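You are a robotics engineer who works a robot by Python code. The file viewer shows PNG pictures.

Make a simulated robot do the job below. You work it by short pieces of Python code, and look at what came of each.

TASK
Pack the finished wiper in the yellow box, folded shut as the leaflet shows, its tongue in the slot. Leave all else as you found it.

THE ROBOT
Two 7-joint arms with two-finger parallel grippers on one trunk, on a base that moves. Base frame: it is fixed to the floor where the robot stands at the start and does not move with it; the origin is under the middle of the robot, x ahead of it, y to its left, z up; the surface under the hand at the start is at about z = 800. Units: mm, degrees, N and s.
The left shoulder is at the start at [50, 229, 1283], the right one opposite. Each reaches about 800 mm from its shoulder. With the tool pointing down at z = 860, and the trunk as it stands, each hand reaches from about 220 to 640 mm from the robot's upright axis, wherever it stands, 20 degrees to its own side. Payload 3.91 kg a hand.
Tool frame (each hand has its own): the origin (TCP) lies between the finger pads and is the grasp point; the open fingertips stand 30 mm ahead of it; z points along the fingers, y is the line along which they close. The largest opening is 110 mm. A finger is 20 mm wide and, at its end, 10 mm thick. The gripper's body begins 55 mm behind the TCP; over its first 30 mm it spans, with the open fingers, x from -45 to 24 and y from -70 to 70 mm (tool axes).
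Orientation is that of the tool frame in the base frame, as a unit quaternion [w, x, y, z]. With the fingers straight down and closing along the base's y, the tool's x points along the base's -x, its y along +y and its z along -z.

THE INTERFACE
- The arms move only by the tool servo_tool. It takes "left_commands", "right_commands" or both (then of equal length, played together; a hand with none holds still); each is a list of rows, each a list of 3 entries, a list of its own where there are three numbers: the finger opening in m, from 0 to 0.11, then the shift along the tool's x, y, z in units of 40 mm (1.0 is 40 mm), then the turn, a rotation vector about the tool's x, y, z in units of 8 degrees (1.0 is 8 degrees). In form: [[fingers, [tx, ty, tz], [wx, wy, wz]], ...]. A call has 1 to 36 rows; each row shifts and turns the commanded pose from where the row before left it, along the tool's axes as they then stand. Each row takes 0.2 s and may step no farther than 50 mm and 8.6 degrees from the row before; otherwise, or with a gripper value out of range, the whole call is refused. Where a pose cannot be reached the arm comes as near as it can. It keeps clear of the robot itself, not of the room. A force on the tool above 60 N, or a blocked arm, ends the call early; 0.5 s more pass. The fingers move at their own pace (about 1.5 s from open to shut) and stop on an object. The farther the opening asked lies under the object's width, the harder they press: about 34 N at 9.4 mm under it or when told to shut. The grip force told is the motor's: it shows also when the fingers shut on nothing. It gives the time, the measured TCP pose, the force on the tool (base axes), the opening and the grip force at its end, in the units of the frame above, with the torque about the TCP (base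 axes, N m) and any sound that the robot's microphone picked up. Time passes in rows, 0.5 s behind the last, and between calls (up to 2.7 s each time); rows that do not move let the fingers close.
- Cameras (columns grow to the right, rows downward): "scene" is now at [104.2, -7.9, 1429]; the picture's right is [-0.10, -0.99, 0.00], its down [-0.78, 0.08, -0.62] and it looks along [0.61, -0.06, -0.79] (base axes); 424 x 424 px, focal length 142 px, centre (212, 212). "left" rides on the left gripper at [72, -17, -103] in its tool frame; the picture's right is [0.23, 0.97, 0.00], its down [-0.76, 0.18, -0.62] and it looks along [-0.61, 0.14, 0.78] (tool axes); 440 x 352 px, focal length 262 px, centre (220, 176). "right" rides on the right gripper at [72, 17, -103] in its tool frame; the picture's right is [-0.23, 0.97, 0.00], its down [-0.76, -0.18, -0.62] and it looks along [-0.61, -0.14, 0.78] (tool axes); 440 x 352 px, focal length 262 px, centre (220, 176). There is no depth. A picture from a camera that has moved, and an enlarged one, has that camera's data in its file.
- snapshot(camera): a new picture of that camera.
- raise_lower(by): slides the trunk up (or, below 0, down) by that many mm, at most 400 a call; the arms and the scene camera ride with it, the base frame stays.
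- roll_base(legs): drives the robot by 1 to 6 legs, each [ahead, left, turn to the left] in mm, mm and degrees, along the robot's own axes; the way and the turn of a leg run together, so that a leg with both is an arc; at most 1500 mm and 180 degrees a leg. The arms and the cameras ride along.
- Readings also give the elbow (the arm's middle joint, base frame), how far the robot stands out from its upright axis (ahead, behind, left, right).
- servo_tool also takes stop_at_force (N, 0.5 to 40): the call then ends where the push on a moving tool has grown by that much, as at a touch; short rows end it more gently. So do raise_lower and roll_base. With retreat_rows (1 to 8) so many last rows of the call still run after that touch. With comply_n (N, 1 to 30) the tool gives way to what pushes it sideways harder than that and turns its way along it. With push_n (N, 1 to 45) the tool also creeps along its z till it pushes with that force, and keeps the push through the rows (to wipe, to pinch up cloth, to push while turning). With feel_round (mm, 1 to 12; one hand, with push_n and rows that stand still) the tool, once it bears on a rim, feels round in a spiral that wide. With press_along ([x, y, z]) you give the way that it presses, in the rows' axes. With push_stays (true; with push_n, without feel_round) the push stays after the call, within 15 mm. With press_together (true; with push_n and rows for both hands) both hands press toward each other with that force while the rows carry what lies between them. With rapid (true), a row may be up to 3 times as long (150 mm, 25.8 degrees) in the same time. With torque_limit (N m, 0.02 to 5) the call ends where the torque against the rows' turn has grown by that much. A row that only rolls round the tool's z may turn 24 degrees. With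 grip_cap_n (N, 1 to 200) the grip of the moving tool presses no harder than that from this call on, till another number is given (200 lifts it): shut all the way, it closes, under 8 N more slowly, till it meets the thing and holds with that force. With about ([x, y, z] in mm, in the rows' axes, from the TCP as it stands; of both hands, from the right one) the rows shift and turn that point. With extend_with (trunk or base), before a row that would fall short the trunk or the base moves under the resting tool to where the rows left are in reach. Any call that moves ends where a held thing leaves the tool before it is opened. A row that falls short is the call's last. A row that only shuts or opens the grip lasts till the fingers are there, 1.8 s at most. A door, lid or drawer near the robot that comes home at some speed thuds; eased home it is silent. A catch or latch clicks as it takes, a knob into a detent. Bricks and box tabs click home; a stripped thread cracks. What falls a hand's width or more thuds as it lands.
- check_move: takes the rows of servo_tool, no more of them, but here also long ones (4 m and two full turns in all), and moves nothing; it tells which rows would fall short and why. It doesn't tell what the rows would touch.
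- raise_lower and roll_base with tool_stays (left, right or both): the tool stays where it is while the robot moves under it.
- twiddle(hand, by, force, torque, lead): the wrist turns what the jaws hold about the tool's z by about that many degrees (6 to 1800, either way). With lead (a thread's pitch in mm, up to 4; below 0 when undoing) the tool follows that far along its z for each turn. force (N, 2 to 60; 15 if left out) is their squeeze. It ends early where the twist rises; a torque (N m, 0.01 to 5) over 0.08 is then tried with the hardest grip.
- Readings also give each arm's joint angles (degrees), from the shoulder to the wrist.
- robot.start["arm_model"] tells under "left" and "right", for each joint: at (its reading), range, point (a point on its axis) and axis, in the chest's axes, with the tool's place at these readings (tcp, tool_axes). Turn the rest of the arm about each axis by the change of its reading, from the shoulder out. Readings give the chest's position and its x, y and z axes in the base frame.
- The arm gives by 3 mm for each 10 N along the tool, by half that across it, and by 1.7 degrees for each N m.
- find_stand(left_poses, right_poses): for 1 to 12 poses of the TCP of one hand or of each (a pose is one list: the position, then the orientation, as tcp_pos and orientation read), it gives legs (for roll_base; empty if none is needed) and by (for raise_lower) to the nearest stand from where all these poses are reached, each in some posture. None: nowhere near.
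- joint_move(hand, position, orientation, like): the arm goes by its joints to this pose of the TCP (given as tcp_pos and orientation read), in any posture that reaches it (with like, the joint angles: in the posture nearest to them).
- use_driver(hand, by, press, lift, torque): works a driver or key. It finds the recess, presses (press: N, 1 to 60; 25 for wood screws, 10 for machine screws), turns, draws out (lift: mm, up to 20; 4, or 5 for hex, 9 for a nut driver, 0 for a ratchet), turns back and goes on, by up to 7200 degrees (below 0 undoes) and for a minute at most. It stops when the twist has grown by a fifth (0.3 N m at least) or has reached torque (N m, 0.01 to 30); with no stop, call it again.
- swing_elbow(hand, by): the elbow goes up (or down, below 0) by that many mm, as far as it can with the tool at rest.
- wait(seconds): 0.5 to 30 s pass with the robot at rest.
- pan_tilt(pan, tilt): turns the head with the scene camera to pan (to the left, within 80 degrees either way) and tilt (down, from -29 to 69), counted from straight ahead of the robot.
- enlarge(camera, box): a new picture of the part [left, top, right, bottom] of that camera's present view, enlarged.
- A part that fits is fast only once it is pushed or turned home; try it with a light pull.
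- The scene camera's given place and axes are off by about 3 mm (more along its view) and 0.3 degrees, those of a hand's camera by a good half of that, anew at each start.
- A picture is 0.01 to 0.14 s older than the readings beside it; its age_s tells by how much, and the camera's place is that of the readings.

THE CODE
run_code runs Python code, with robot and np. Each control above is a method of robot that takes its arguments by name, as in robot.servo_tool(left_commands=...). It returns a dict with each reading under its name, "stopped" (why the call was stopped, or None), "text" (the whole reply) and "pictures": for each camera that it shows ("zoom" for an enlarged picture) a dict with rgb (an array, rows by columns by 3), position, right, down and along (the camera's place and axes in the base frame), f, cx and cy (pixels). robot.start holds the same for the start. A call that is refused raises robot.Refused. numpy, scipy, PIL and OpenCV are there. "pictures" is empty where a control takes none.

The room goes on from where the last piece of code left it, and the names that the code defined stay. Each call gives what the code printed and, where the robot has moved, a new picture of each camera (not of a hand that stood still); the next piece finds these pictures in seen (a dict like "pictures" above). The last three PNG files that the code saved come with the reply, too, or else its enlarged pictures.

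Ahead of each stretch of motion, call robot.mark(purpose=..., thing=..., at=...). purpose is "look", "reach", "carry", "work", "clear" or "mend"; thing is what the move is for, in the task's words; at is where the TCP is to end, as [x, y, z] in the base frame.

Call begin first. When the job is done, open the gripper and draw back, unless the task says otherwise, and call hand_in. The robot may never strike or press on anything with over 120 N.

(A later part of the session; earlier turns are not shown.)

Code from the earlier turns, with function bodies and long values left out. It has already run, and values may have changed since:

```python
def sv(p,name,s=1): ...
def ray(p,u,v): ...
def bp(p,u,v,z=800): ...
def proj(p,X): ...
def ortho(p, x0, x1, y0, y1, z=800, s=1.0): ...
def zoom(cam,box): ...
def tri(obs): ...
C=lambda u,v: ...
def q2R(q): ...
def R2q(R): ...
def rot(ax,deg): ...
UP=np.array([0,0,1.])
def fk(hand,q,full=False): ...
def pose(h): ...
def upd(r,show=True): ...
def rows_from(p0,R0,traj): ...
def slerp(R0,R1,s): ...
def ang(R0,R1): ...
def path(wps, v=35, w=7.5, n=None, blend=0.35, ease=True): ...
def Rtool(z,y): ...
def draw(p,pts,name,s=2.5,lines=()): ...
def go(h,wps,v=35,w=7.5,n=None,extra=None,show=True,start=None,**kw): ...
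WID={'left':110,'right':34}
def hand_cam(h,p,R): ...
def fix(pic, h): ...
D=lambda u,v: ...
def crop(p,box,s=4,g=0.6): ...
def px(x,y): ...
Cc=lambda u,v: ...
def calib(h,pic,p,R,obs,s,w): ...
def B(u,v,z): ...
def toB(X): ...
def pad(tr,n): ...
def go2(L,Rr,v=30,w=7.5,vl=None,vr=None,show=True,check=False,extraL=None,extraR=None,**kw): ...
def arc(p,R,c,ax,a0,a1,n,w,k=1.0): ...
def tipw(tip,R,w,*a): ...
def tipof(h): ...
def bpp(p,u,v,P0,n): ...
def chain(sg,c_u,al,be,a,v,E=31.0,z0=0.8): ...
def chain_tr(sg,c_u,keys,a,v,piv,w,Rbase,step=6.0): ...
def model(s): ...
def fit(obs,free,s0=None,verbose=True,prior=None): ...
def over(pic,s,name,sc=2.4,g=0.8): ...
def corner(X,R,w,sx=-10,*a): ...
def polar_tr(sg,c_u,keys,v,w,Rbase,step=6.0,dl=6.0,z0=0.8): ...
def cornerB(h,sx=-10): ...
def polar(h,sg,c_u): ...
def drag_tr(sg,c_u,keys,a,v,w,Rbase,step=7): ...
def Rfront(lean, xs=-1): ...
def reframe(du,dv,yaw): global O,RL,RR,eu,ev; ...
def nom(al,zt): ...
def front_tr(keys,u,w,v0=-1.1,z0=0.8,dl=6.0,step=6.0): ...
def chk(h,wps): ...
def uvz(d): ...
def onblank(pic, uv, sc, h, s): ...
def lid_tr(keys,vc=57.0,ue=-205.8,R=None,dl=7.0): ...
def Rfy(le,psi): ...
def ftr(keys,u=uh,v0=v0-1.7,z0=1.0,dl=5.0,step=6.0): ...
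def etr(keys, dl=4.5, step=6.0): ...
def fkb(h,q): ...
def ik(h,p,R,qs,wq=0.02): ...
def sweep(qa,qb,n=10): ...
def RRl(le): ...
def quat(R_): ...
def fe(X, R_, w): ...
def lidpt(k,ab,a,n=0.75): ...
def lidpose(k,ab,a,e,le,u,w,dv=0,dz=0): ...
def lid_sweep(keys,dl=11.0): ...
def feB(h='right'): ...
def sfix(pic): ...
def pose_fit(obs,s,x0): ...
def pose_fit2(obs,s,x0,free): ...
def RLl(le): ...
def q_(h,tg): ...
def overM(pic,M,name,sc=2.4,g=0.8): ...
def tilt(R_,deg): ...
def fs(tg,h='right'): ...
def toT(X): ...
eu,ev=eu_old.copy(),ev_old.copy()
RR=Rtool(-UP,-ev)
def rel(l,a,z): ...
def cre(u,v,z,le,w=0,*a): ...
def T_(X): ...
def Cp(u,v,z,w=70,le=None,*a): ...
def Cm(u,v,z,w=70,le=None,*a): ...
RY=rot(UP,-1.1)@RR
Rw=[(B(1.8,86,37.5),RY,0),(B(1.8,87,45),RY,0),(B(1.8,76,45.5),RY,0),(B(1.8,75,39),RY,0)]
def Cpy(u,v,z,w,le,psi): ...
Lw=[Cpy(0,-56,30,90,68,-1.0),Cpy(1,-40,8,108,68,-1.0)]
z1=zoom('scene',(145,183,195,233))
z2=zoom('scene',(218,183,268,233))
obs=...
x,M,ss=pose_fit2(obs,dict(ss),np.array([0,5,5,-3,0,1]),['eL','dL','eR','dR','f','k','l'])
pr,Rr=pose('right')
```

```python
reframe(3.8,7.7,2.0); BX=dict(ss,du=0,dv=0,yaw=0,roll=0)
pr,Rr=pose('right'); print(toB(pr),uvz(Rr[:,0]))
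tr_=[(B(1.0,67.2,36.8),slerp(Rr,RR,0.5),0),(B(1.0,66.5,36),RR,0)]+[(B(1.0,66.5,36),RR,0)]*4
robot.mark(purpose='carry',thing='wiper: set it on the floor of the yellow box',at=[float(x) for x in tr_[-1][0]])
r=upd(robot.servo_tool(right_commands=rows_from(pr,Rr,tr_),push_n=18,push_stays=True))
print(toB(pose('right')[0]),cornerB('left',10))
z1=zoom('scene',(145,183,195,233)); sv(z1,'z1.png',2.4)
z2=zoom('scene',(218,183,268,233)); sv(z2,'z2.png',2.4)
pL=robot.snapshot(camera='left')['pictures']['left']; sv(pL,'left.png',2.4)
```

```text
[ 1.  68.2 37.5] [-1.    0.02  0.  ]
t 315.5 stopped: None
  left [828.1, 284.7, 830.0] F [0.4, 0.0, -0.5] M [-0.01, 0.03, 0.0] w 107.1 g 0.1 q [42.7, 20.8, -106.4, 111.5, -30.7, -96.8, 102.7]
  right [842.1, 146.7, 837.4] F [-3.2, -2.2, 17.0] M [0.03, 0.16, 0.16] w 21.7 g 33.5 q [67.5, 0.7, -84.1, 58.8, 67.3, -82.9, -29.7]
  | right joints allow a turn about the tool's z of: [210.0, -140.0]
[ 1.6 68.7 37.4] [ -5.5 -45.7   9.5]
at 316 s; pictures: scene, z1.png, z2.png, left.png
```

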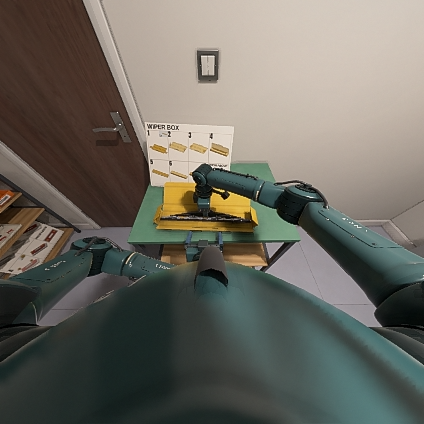

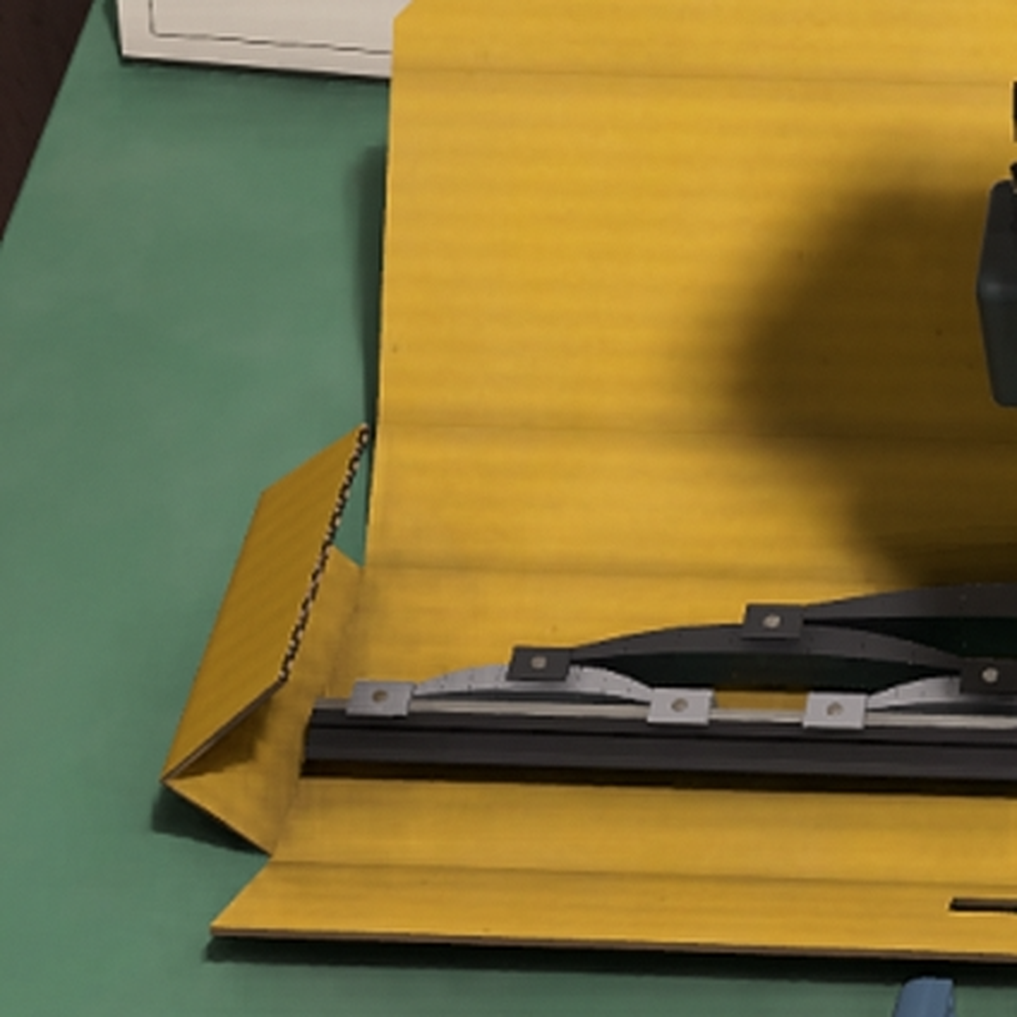

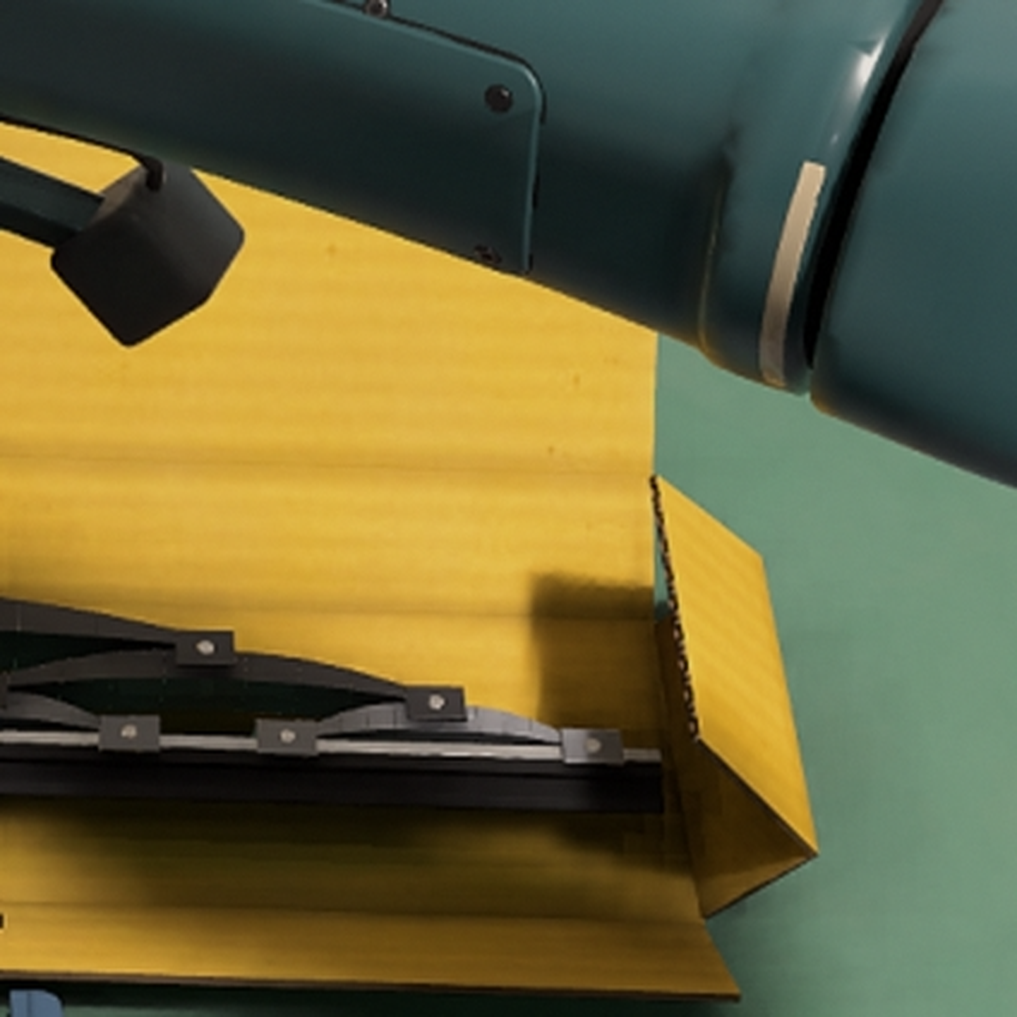

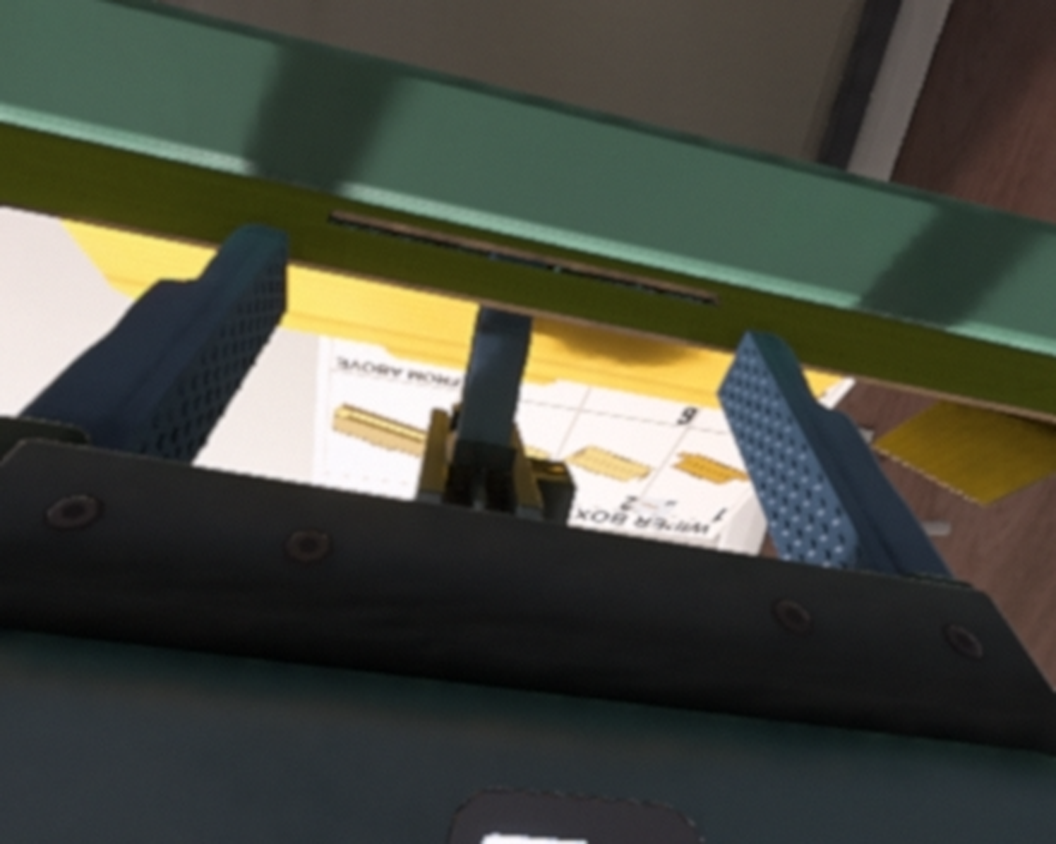

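```python
obs=[(sfix(z1),2.4,{'P0L':(393,19),'LL':(391,68),'KL':(378,424),'BbL':(365,566),'FL':(210,931),'BfL':(272,858),'EfL':(162,780),'EbL':(262,492),'DfL':(281,681),'DbL':(367,426)}),
     (sfix(z2),2.4,{'KR':(654,474),'BbR':(654,620),'FR':(740,998),'BfR':(705,919),'EfR':(818,855),'EbR':(761,557),'DfR':(697,741),'DbR':(654,477)})]
s1=fit(obs,['du','dv','yaw','f','k','l','eL','dL','eR','dR'],dict(BX,f=28))
zl=zoom('left',(90,55,340,165)); sv(zl,'zl.png',2.4)
over(fix(zl,'left'),s1,'o1.png')
M=model(s1); print(toB(M['FL']),toB(M['FR']),toB(M['P1L']),toB(M['P1R']),toB(M['T2L']))
```

```text
{'du': 0.0, 'dv': 0.0, 'yaw': 0.1, 'f': 30.2, 'k': 28.1, 'l': 9.9, 'eL': 59.1, 'dL': 77.5, 'eR': 52.8, 'dR': 80.5} res mm [ 0.1 -0.7  0.2  0.2  0.8 -1.   0.5  1.   0.5  0.   0.7 -0.3  0.3  0.7
  0.8  1.1  0.1 -0.1 -0.3  0.4 -0.9 -0.9 -0.4  0.7 -0.4 -0.2 -1.2 -0.2
 -0.3  0.3 -0.3  0.7  0.1 -0.4 -0.   0.4]
[206.6 -29.2  18.3] [-206.4  -29.5   18.3] [196.1 195.2  83.2] [-196.3  194.9   83.2] [ 48.9 205.   90.8]
at 316 s; pictures: zl.png, o1.png
```

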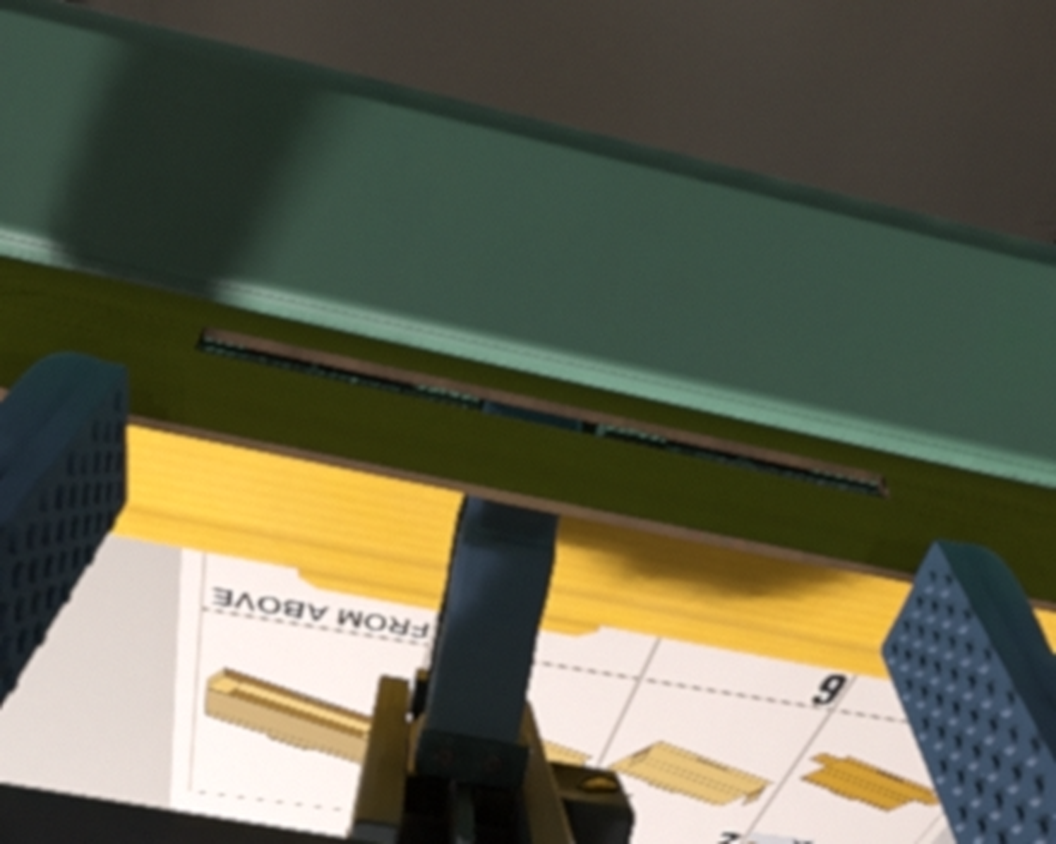

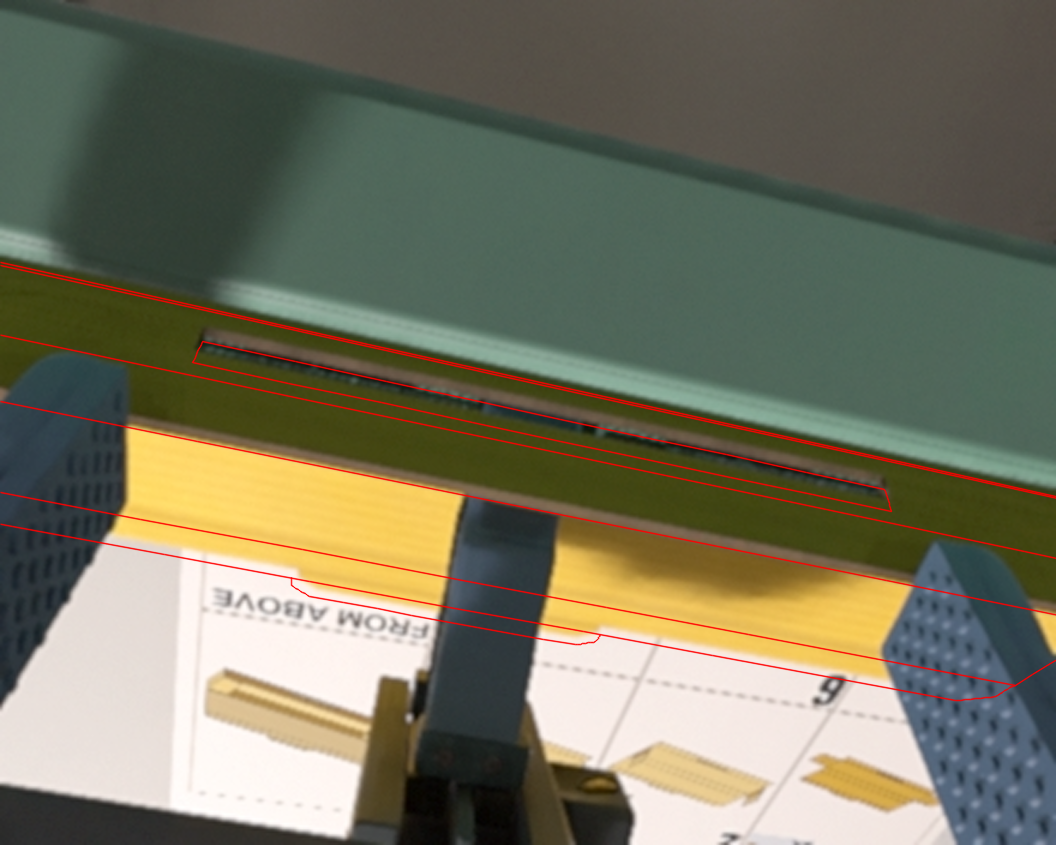

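```python
BX=dict(s1)
c_=lambda a:np.cos(np.radians(a)); s_=lambda a:np.sin(np.radians(a))
def Fc(th,e=10.0,le=68,dr=0.0):
    if th<=180-le:
        X=np.array([-(34+dr)*c_(th)-0.75*s_(th),1+(34+dr)*s_(th)-0.75*c_(th)])-e*np.array([c_(le),s_(le)])
    else:
        r_=34-e+dr; X=np.array([-r_*c_(th)-0.75*s_(th),1+r_*s_(th)-0.75*c_(th)])
    return X
def Fpose(th,e=10.0,dr=0.0,u=-4,w=108,dv=0,dz=0):
    X=Fc(th,e,68,dr); return corner(B(u,X[0]+dv,X[1]+dz),Rfront(68),w,10)
pl,Rl=pose('left')
tl=[corner(B(-5,-41,8.6),slerp(Rl,Rfront(68),0.6),108,10),corner(B(-4,-36.5,8),Rfront(68),108,10),Fpose(29,dr=-0.3)]+[Fpose(t,dr=-0.7) for t in np.arange(33,82,6)]
for t in (30,60,90,112,130,152): print(t,np.round(Fc(t),1))
full=tl+[Fpose(t) for t in np.arange(87,156,6)]
print(robot.check_move(left_commands=rows_from(pl,Rl,full))['text'][:500])
robot.mark(purpose='work',thing='front wall of the yellow box: fold it up',at=[float(x) for x in tl[-1][0]])
r=upd(robot.servo_tool(left_commands=rows_from(pl,Rl,tl)))
print(toB(pose('right')[0]),cornerB('left',10),np.round(Fc(81),1))
z1=zoom('scene',(150,190,270,250)); sv(z1,'z1.png',2.4)
```

```text
30 [-33.6   8.1]
60 [-21.4  20.8]
90 [-4.5 25.7]
112 [ 8.3 23.5]
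130 [14.9 19.9]
152 [20.8 12.9]
every row is in reach
t 318.2 stopped: None
  left [833.5, 251.2, 849.3] F [0.6, 4.9, 6.1] M [-0.09, -0.18, 0.16] w 107.1 g 0.0 q [45.9, 22.3, -102.9, 111.4, -27.3, -92.2, 100.2]
  right [842.1, 146.8, 837.4] F [-2.2, -2.4, 18.4] M [0.03, 0.19, 0.13] w 21.7 g 33.5 q [67.5, 0.7, -84.1, 58.7, 67.3, -82.8, -29.7]
  | left joints allow a turn about the tool's z of: [320.0, -100.0]
[ 1.6 68.6 37.4] [ -2.  -11.9  29. ] [-9.8 25.2]
at 318 s; pictures: scene, left, z1.png
```

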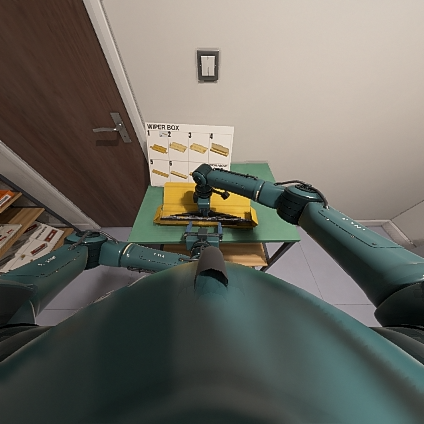

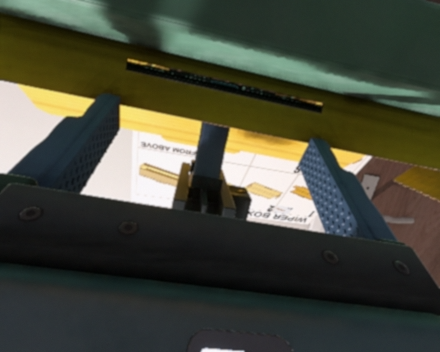

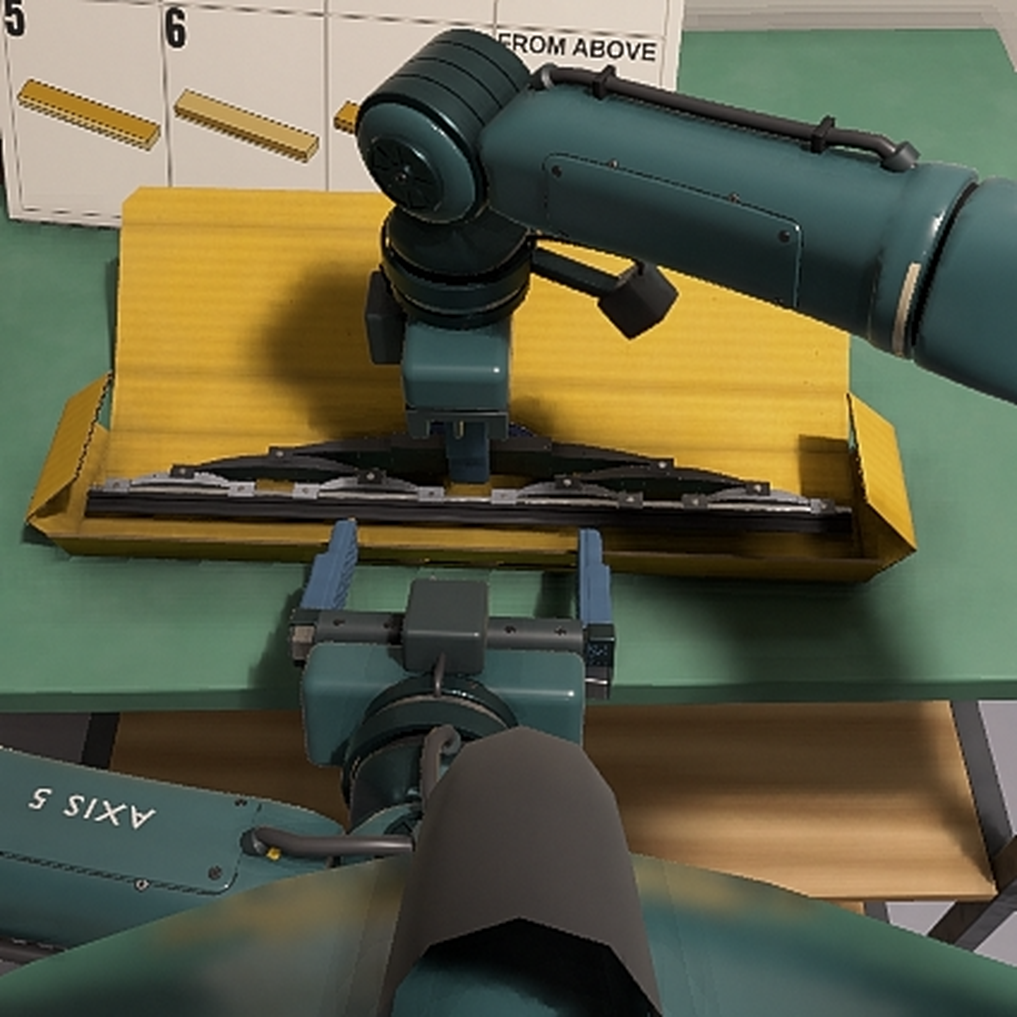

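```python
zl=zoom('left',(70,50,170,130)); sv(zl,'zl.png',2)
zr=zoom('left',(270,90,370,170)); sv(zr,'zr.png',2)
pR=robot.snapshot(camera='right')['pictures']['right']
over(fix(pR,'right'),dict(BX,f=78),'o1.png')
```

```text
at 318 s; pictures: zl.png, zr.png, o1.png
```

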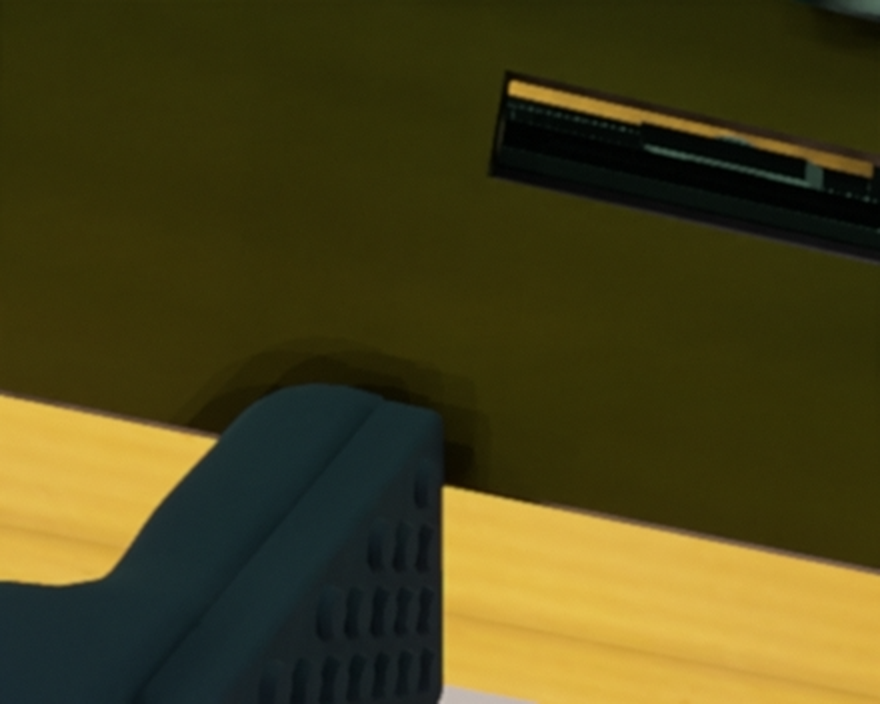

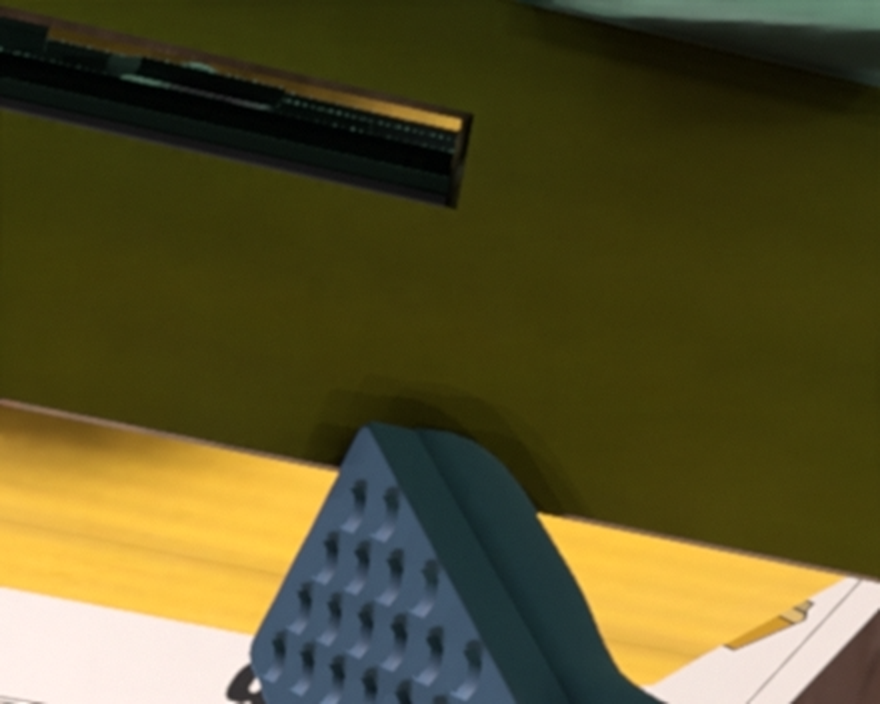

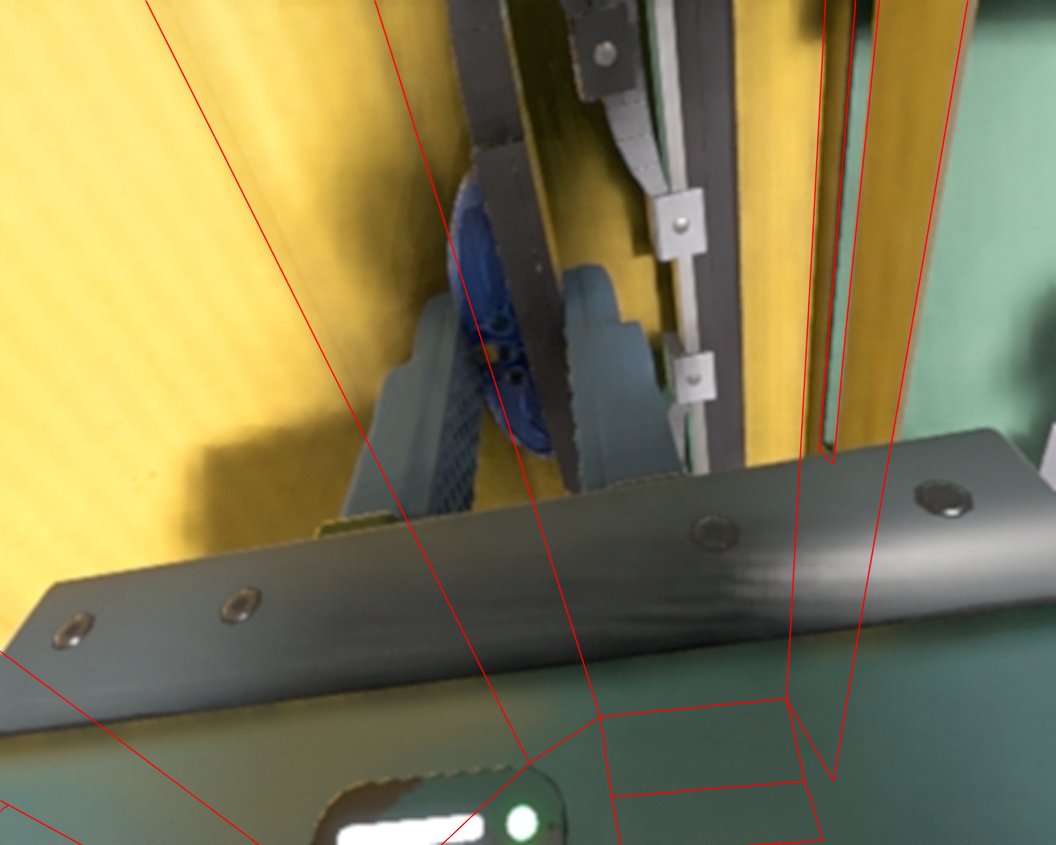

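```python
pl,Rl=pose('left')
print(np.round(Fc(78,5.5),1),cornerB('left',10))
tl=[Fpose(t,e=5.5+ (t-78)/52*1.0,u=-2) for t in np.arange(84,133,6)]
robot.mark(purpose='work',thing='front wall of the yellow box: bend it past upright so that it stays up',at=[float(x) for x in tl[-1][0]])
r=upd(robot.servo_tool(left_commands=rows_from(pl,Rl,tl)))
print(toB(pose('right')[0]),cornerB('left',10),np.round(Fc(132,6.5),1),uvz(np.array(r['left_ft_force'])),uvz(np.array(r['right_ft_force'])))
z1=zoom('scene',(150,190,270,250)); sv(z1,'z1.png',2.4)
pR=robot.snapshot(camera='right')['pictures']['right']
over(fix(pR,'right'),dict(BX,f=128),'o1.png')
```

```text
[-9.9 29. ] [ -2.  -11.9  29. ]
t 320.5 stopped: None
  left [833.4, 222.4, 841.3] F [0.7, 5.6, 5.1] M [0.01, -0.16, 0.1] w 107.3 g 0.0 q [47.7, 21.9, -101.1, 107.0, -24.1, -87.4, 100.8]
  right [842.1, 146.9, 837.4] F [-2.7, -0.9, 17.9] M [0.0, 0.12, 0.14] w 21.7 g 33.4 q [67.6, 0.7, -84.0, 59.0, 67.3, -83.1, -29.6]
  | left joints allow a turn about the tool's z of: [320.0, -110.0]
[ 1.7 68.5 37.4] [-3.6 16.6 20.7] [17.8 21.9] [ 0.96 -5.56  5.1 ] [-2.74  0.77 17.9 ]
at 321 s; pictures: scene, left, z1.png, o1.png
```

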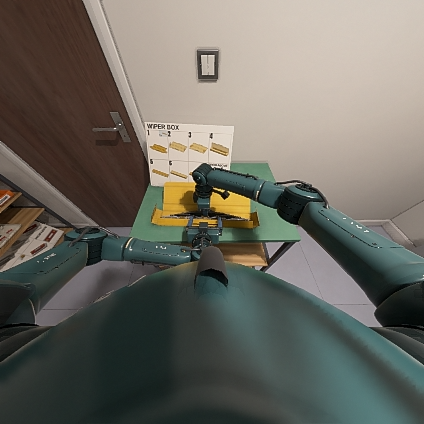

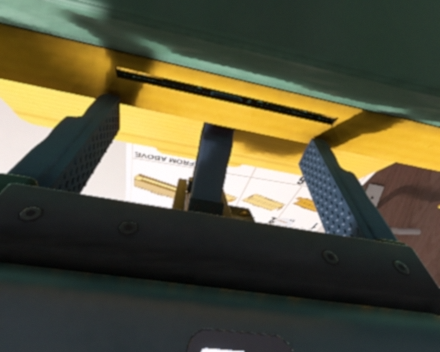

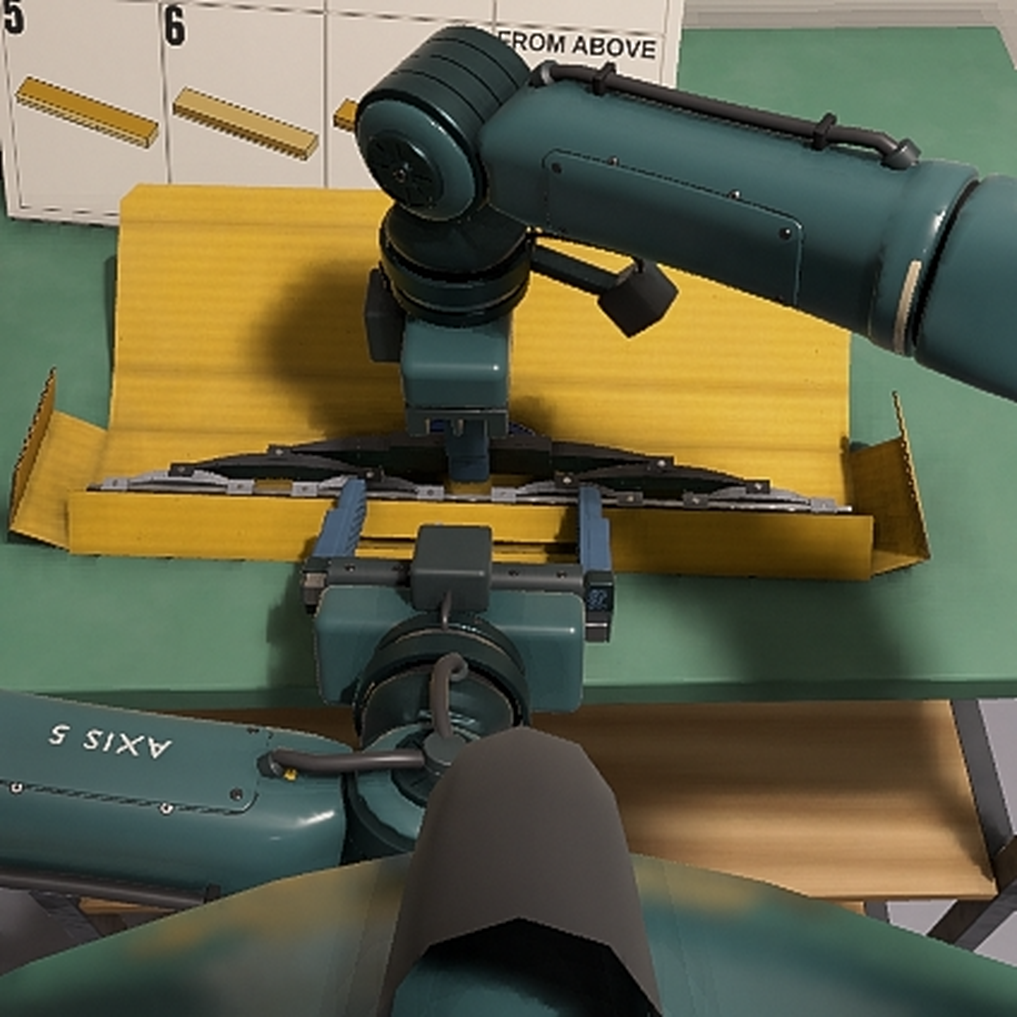

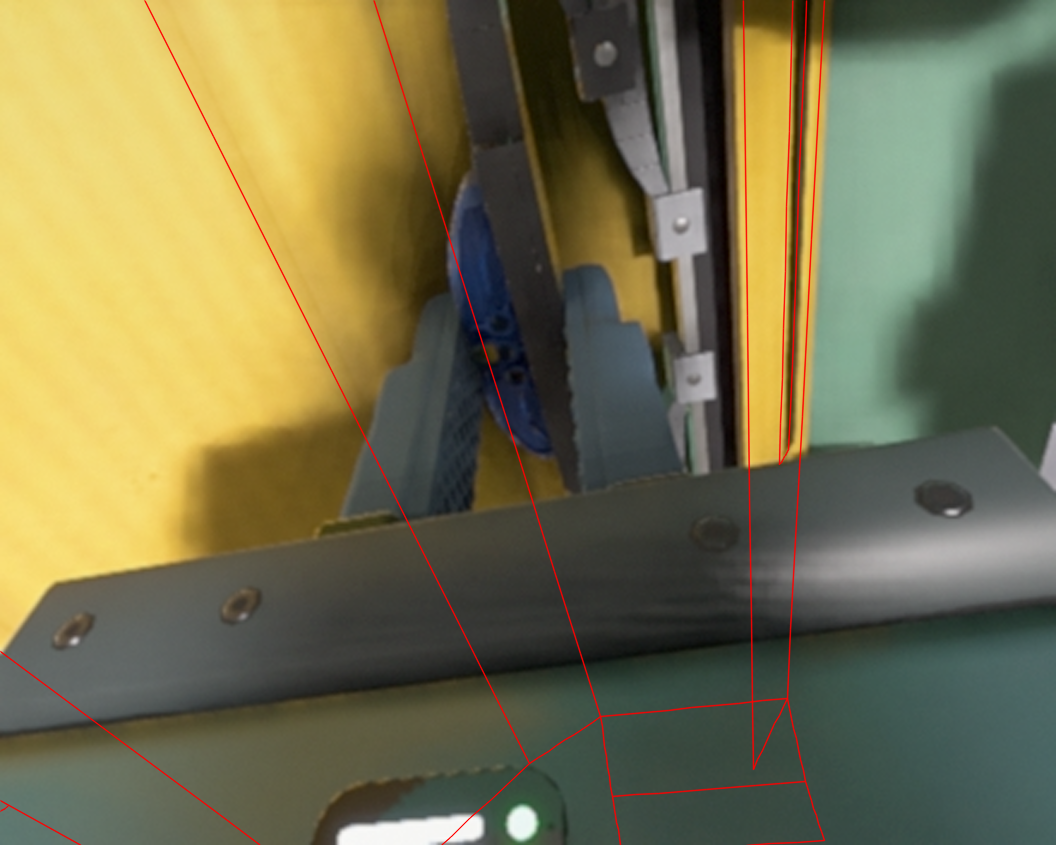

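```python
z1=zoom('scene',(145,195,185,235)); sv(z1,'z1.png',2.4)
z2=zoom('scene',(228,195,268,235)); sv(z2,'z2.png',2.4)
```

```text
at 321 s; pictures: z1.png, z2.png
```

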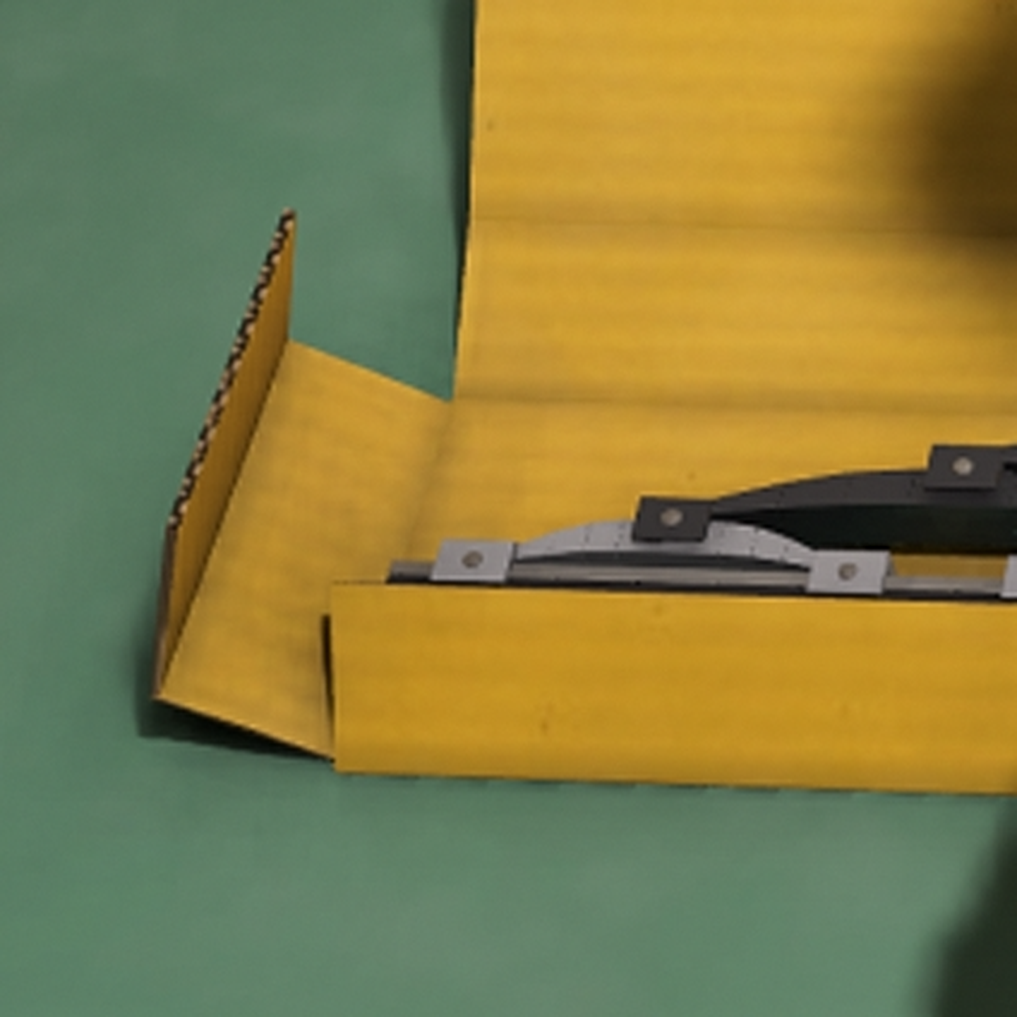

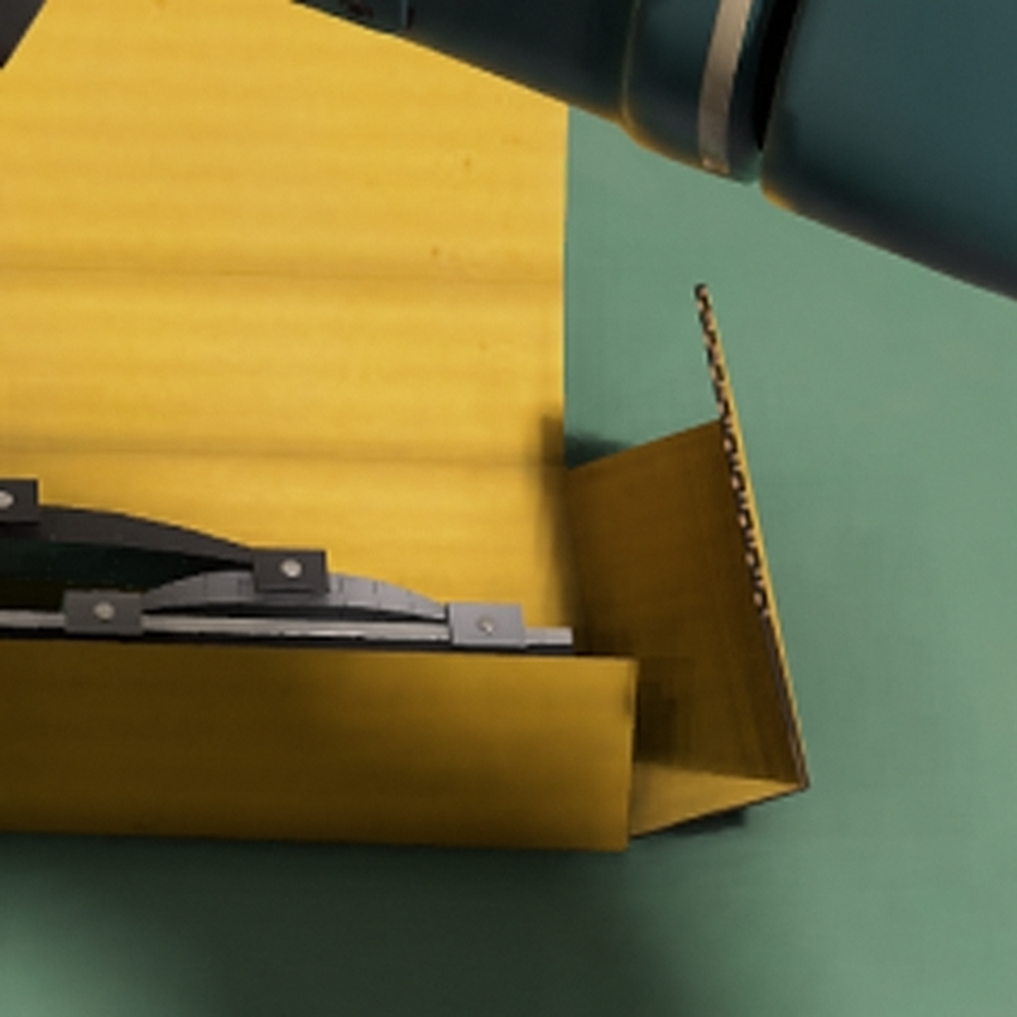

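```python
obs=[(sfix(z1),2.4,{'KL':(469,216),'BbL':(453,400),'FL':(330,585),'BfL':(334,767),'EfL':(157,695),'EbL':(290,342),'DfL':(172,526),'DbL':(289,210)}),
     (sfix(z2),2.4,{'KR':(564,285),'BbR':(566,470),'FR':(636,660),'BfR':(628,846),'EfR':(806,787),'EbR':(724,420),'DfR':(762,612),'DbR':(701,286)})]
s2=fit(obs,['du','dv','yaw','f','k','eL','dL','eR','dR'],dict(BX,f=130,eL=30,eR=30))
```

```text
{'du': 0.1, 'dv': -1.1, 'yaw': 0.1, 'f': 126.5, 'k': 31.5, 'eL': 36.0, 'dL': 72.4, 'eR': 35.6, 'dR': 74.3} res mm [ 0.2  0.1  0.5  1.3 -0.9 -1.1  1.1 -0.3  1.   0.8  0.5  0.1 -0.1  0.1
  0.1  0.1 -0.2 -0.7 -0.6  0.9  0.9 -0.7 -1.1 -0.2 -1.5  0.6  0.1  0.1
  0.3  0.3 -0.2  0.1]
at 321 s; pictures: none, as the robot has not moved
```

```python
pl,Rl=pose('left'); pr,Rr=pose('right')
cb=cornerB('left',10); print(cb)
def Lrel(dv,dz,du=0,w=108): return (pl+du*eu+dv*ev+dz*UP,Rl,w)
TL=[Lrel(0.8,-2.5),Lrel(1.5,-5)]+[Lrel(1.5,-5)]*7
def Rrel(dv,dz,w,du=0): return (pr+du*eu+dv*ev+dz*UP,Rr,w)
TR=[Rrel(0,0,0),Rrel(0,1,0),Rrel(-1,3,31),Rrel(-3,4,31),Rrel(-3.5,5,31),Rrel(-3.5,8,31),Rrel(-3.5,18,31),Rrel(-3.5,34,31),Rrel(-3.5,48,31)]
robot.mark(purpose='clear',thing='wiper: let go of it in the box',at=[float(x) for x in TR[-1][0]])
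r=upd(robot.servo_tool(left_commands=rows_from(pl,Rl,TL),right_commands=rows_from(pr,Rr,TR))); WID['right']=31; WID['left']=108
print(toB(pose('right')[0]),cornerB('left',10),uvz(np.array(r['left_ft_force'])),uvz(np.array(r['right_ft_force'])))
z1=zoom('scene',(150,190,270,250)); sv(z1,'z1.png',2.4)
pR=robot.snapshot(camera='right')['pictures']['right']
over(fix(pR,'right'),dict(BX,f=140),'o1.png')
```

```text
[-3.6 16.6 20.7]
t 322.9 stopped: None
  left [834.6, 218.7, 837.1] F [-1.1, 0.7, 5.7] M [-0.11, -0.22, -0.02] w 107.2 g 0.1 q [47.5, 21.8, -101.3, 105.8, -24.8, -86.5, 101.3]
  right [842.6, 151.1, 874.7] F [0.7, -0.4, -0.2] M [-0.02, 0.02, 0.01] w 30.6 g 0.1 q [70.3, 2.5, -81.7, 64.5, 68.8, -88.0, -26.5]
  | left joints allow a turn about the tool's z of: [320.0, -110.0]
  | right joints allow a turn about the tool's z of: [220.0, -140.0]
[ 2.3 64.3 74.7] [-2.5 20.5 16.7] [-1.07 -0.75  5.7 ] [ 0.68  0.43 -0.2 ]
at 323 s; pictures: scene, right, left, z1.png, o1.png
```

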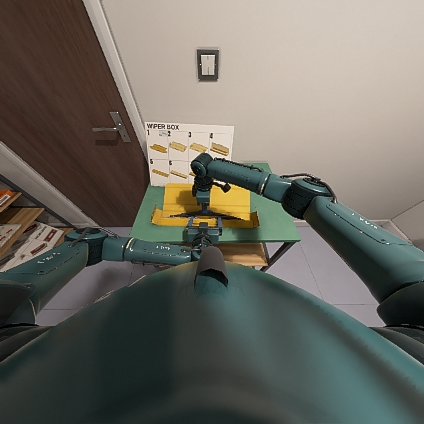

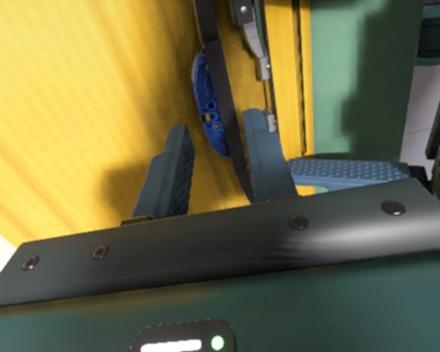

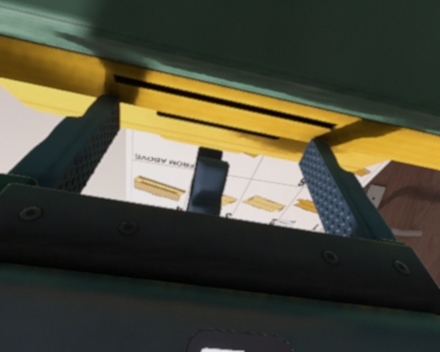

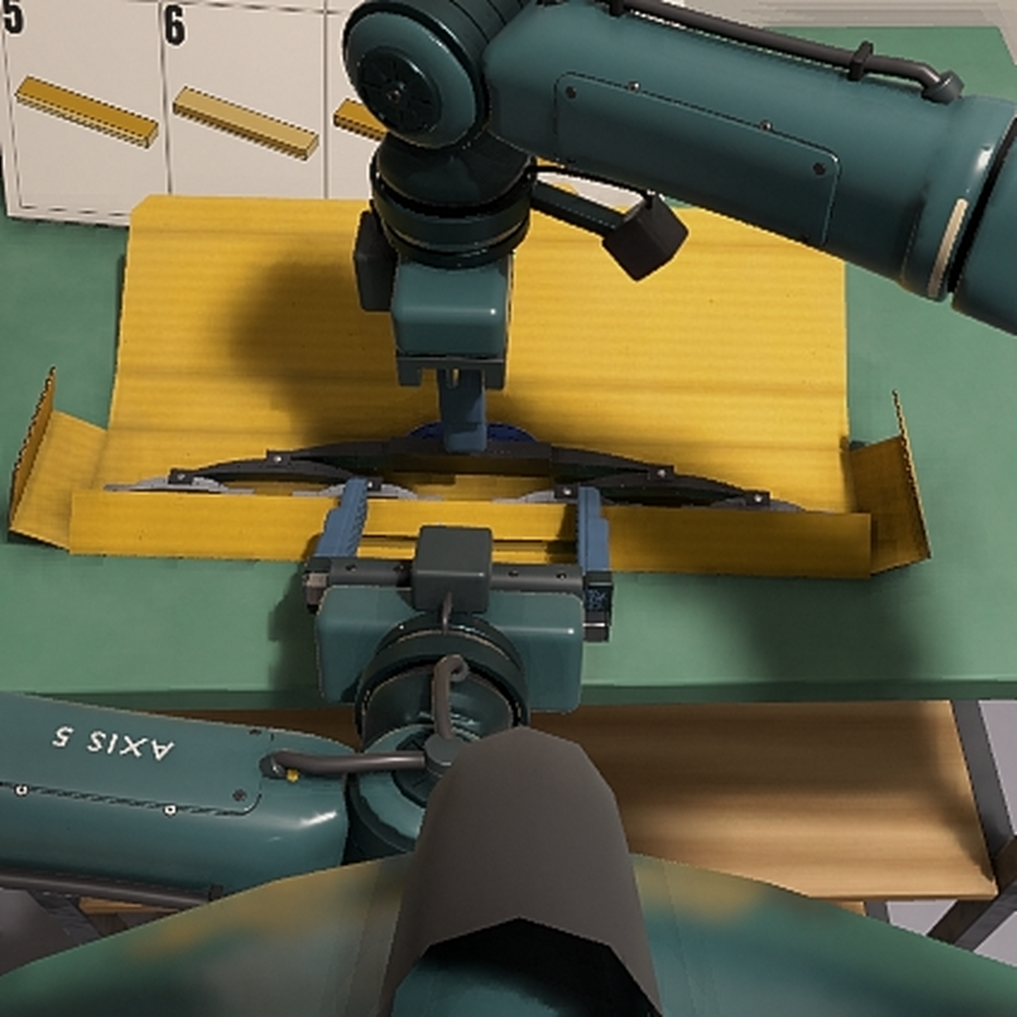

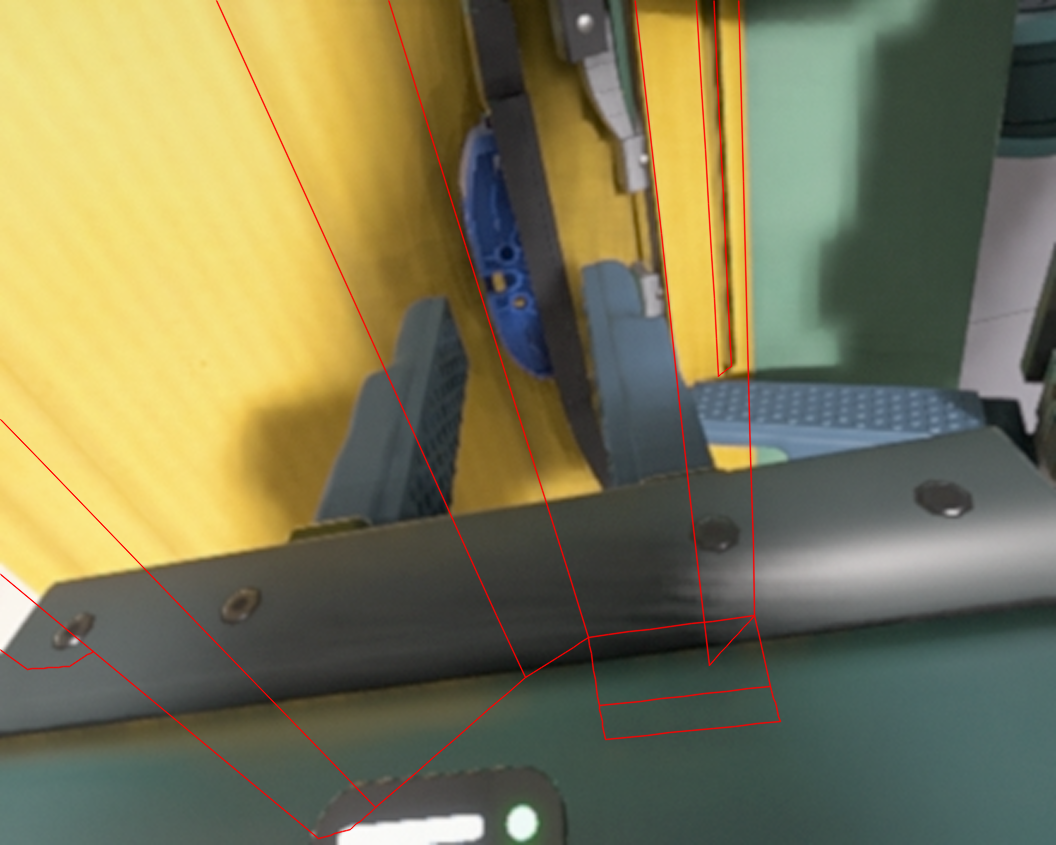

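```python
z1=zoom('scene',(150,178,210,238)); sv(z1,'z1.png',2.4)
z2=zoom('scene',(208,178,268,238)); sv(z2,'z2.png',2.4)
```

```text
at 323 s; pictures: z1.png, z2.png
```

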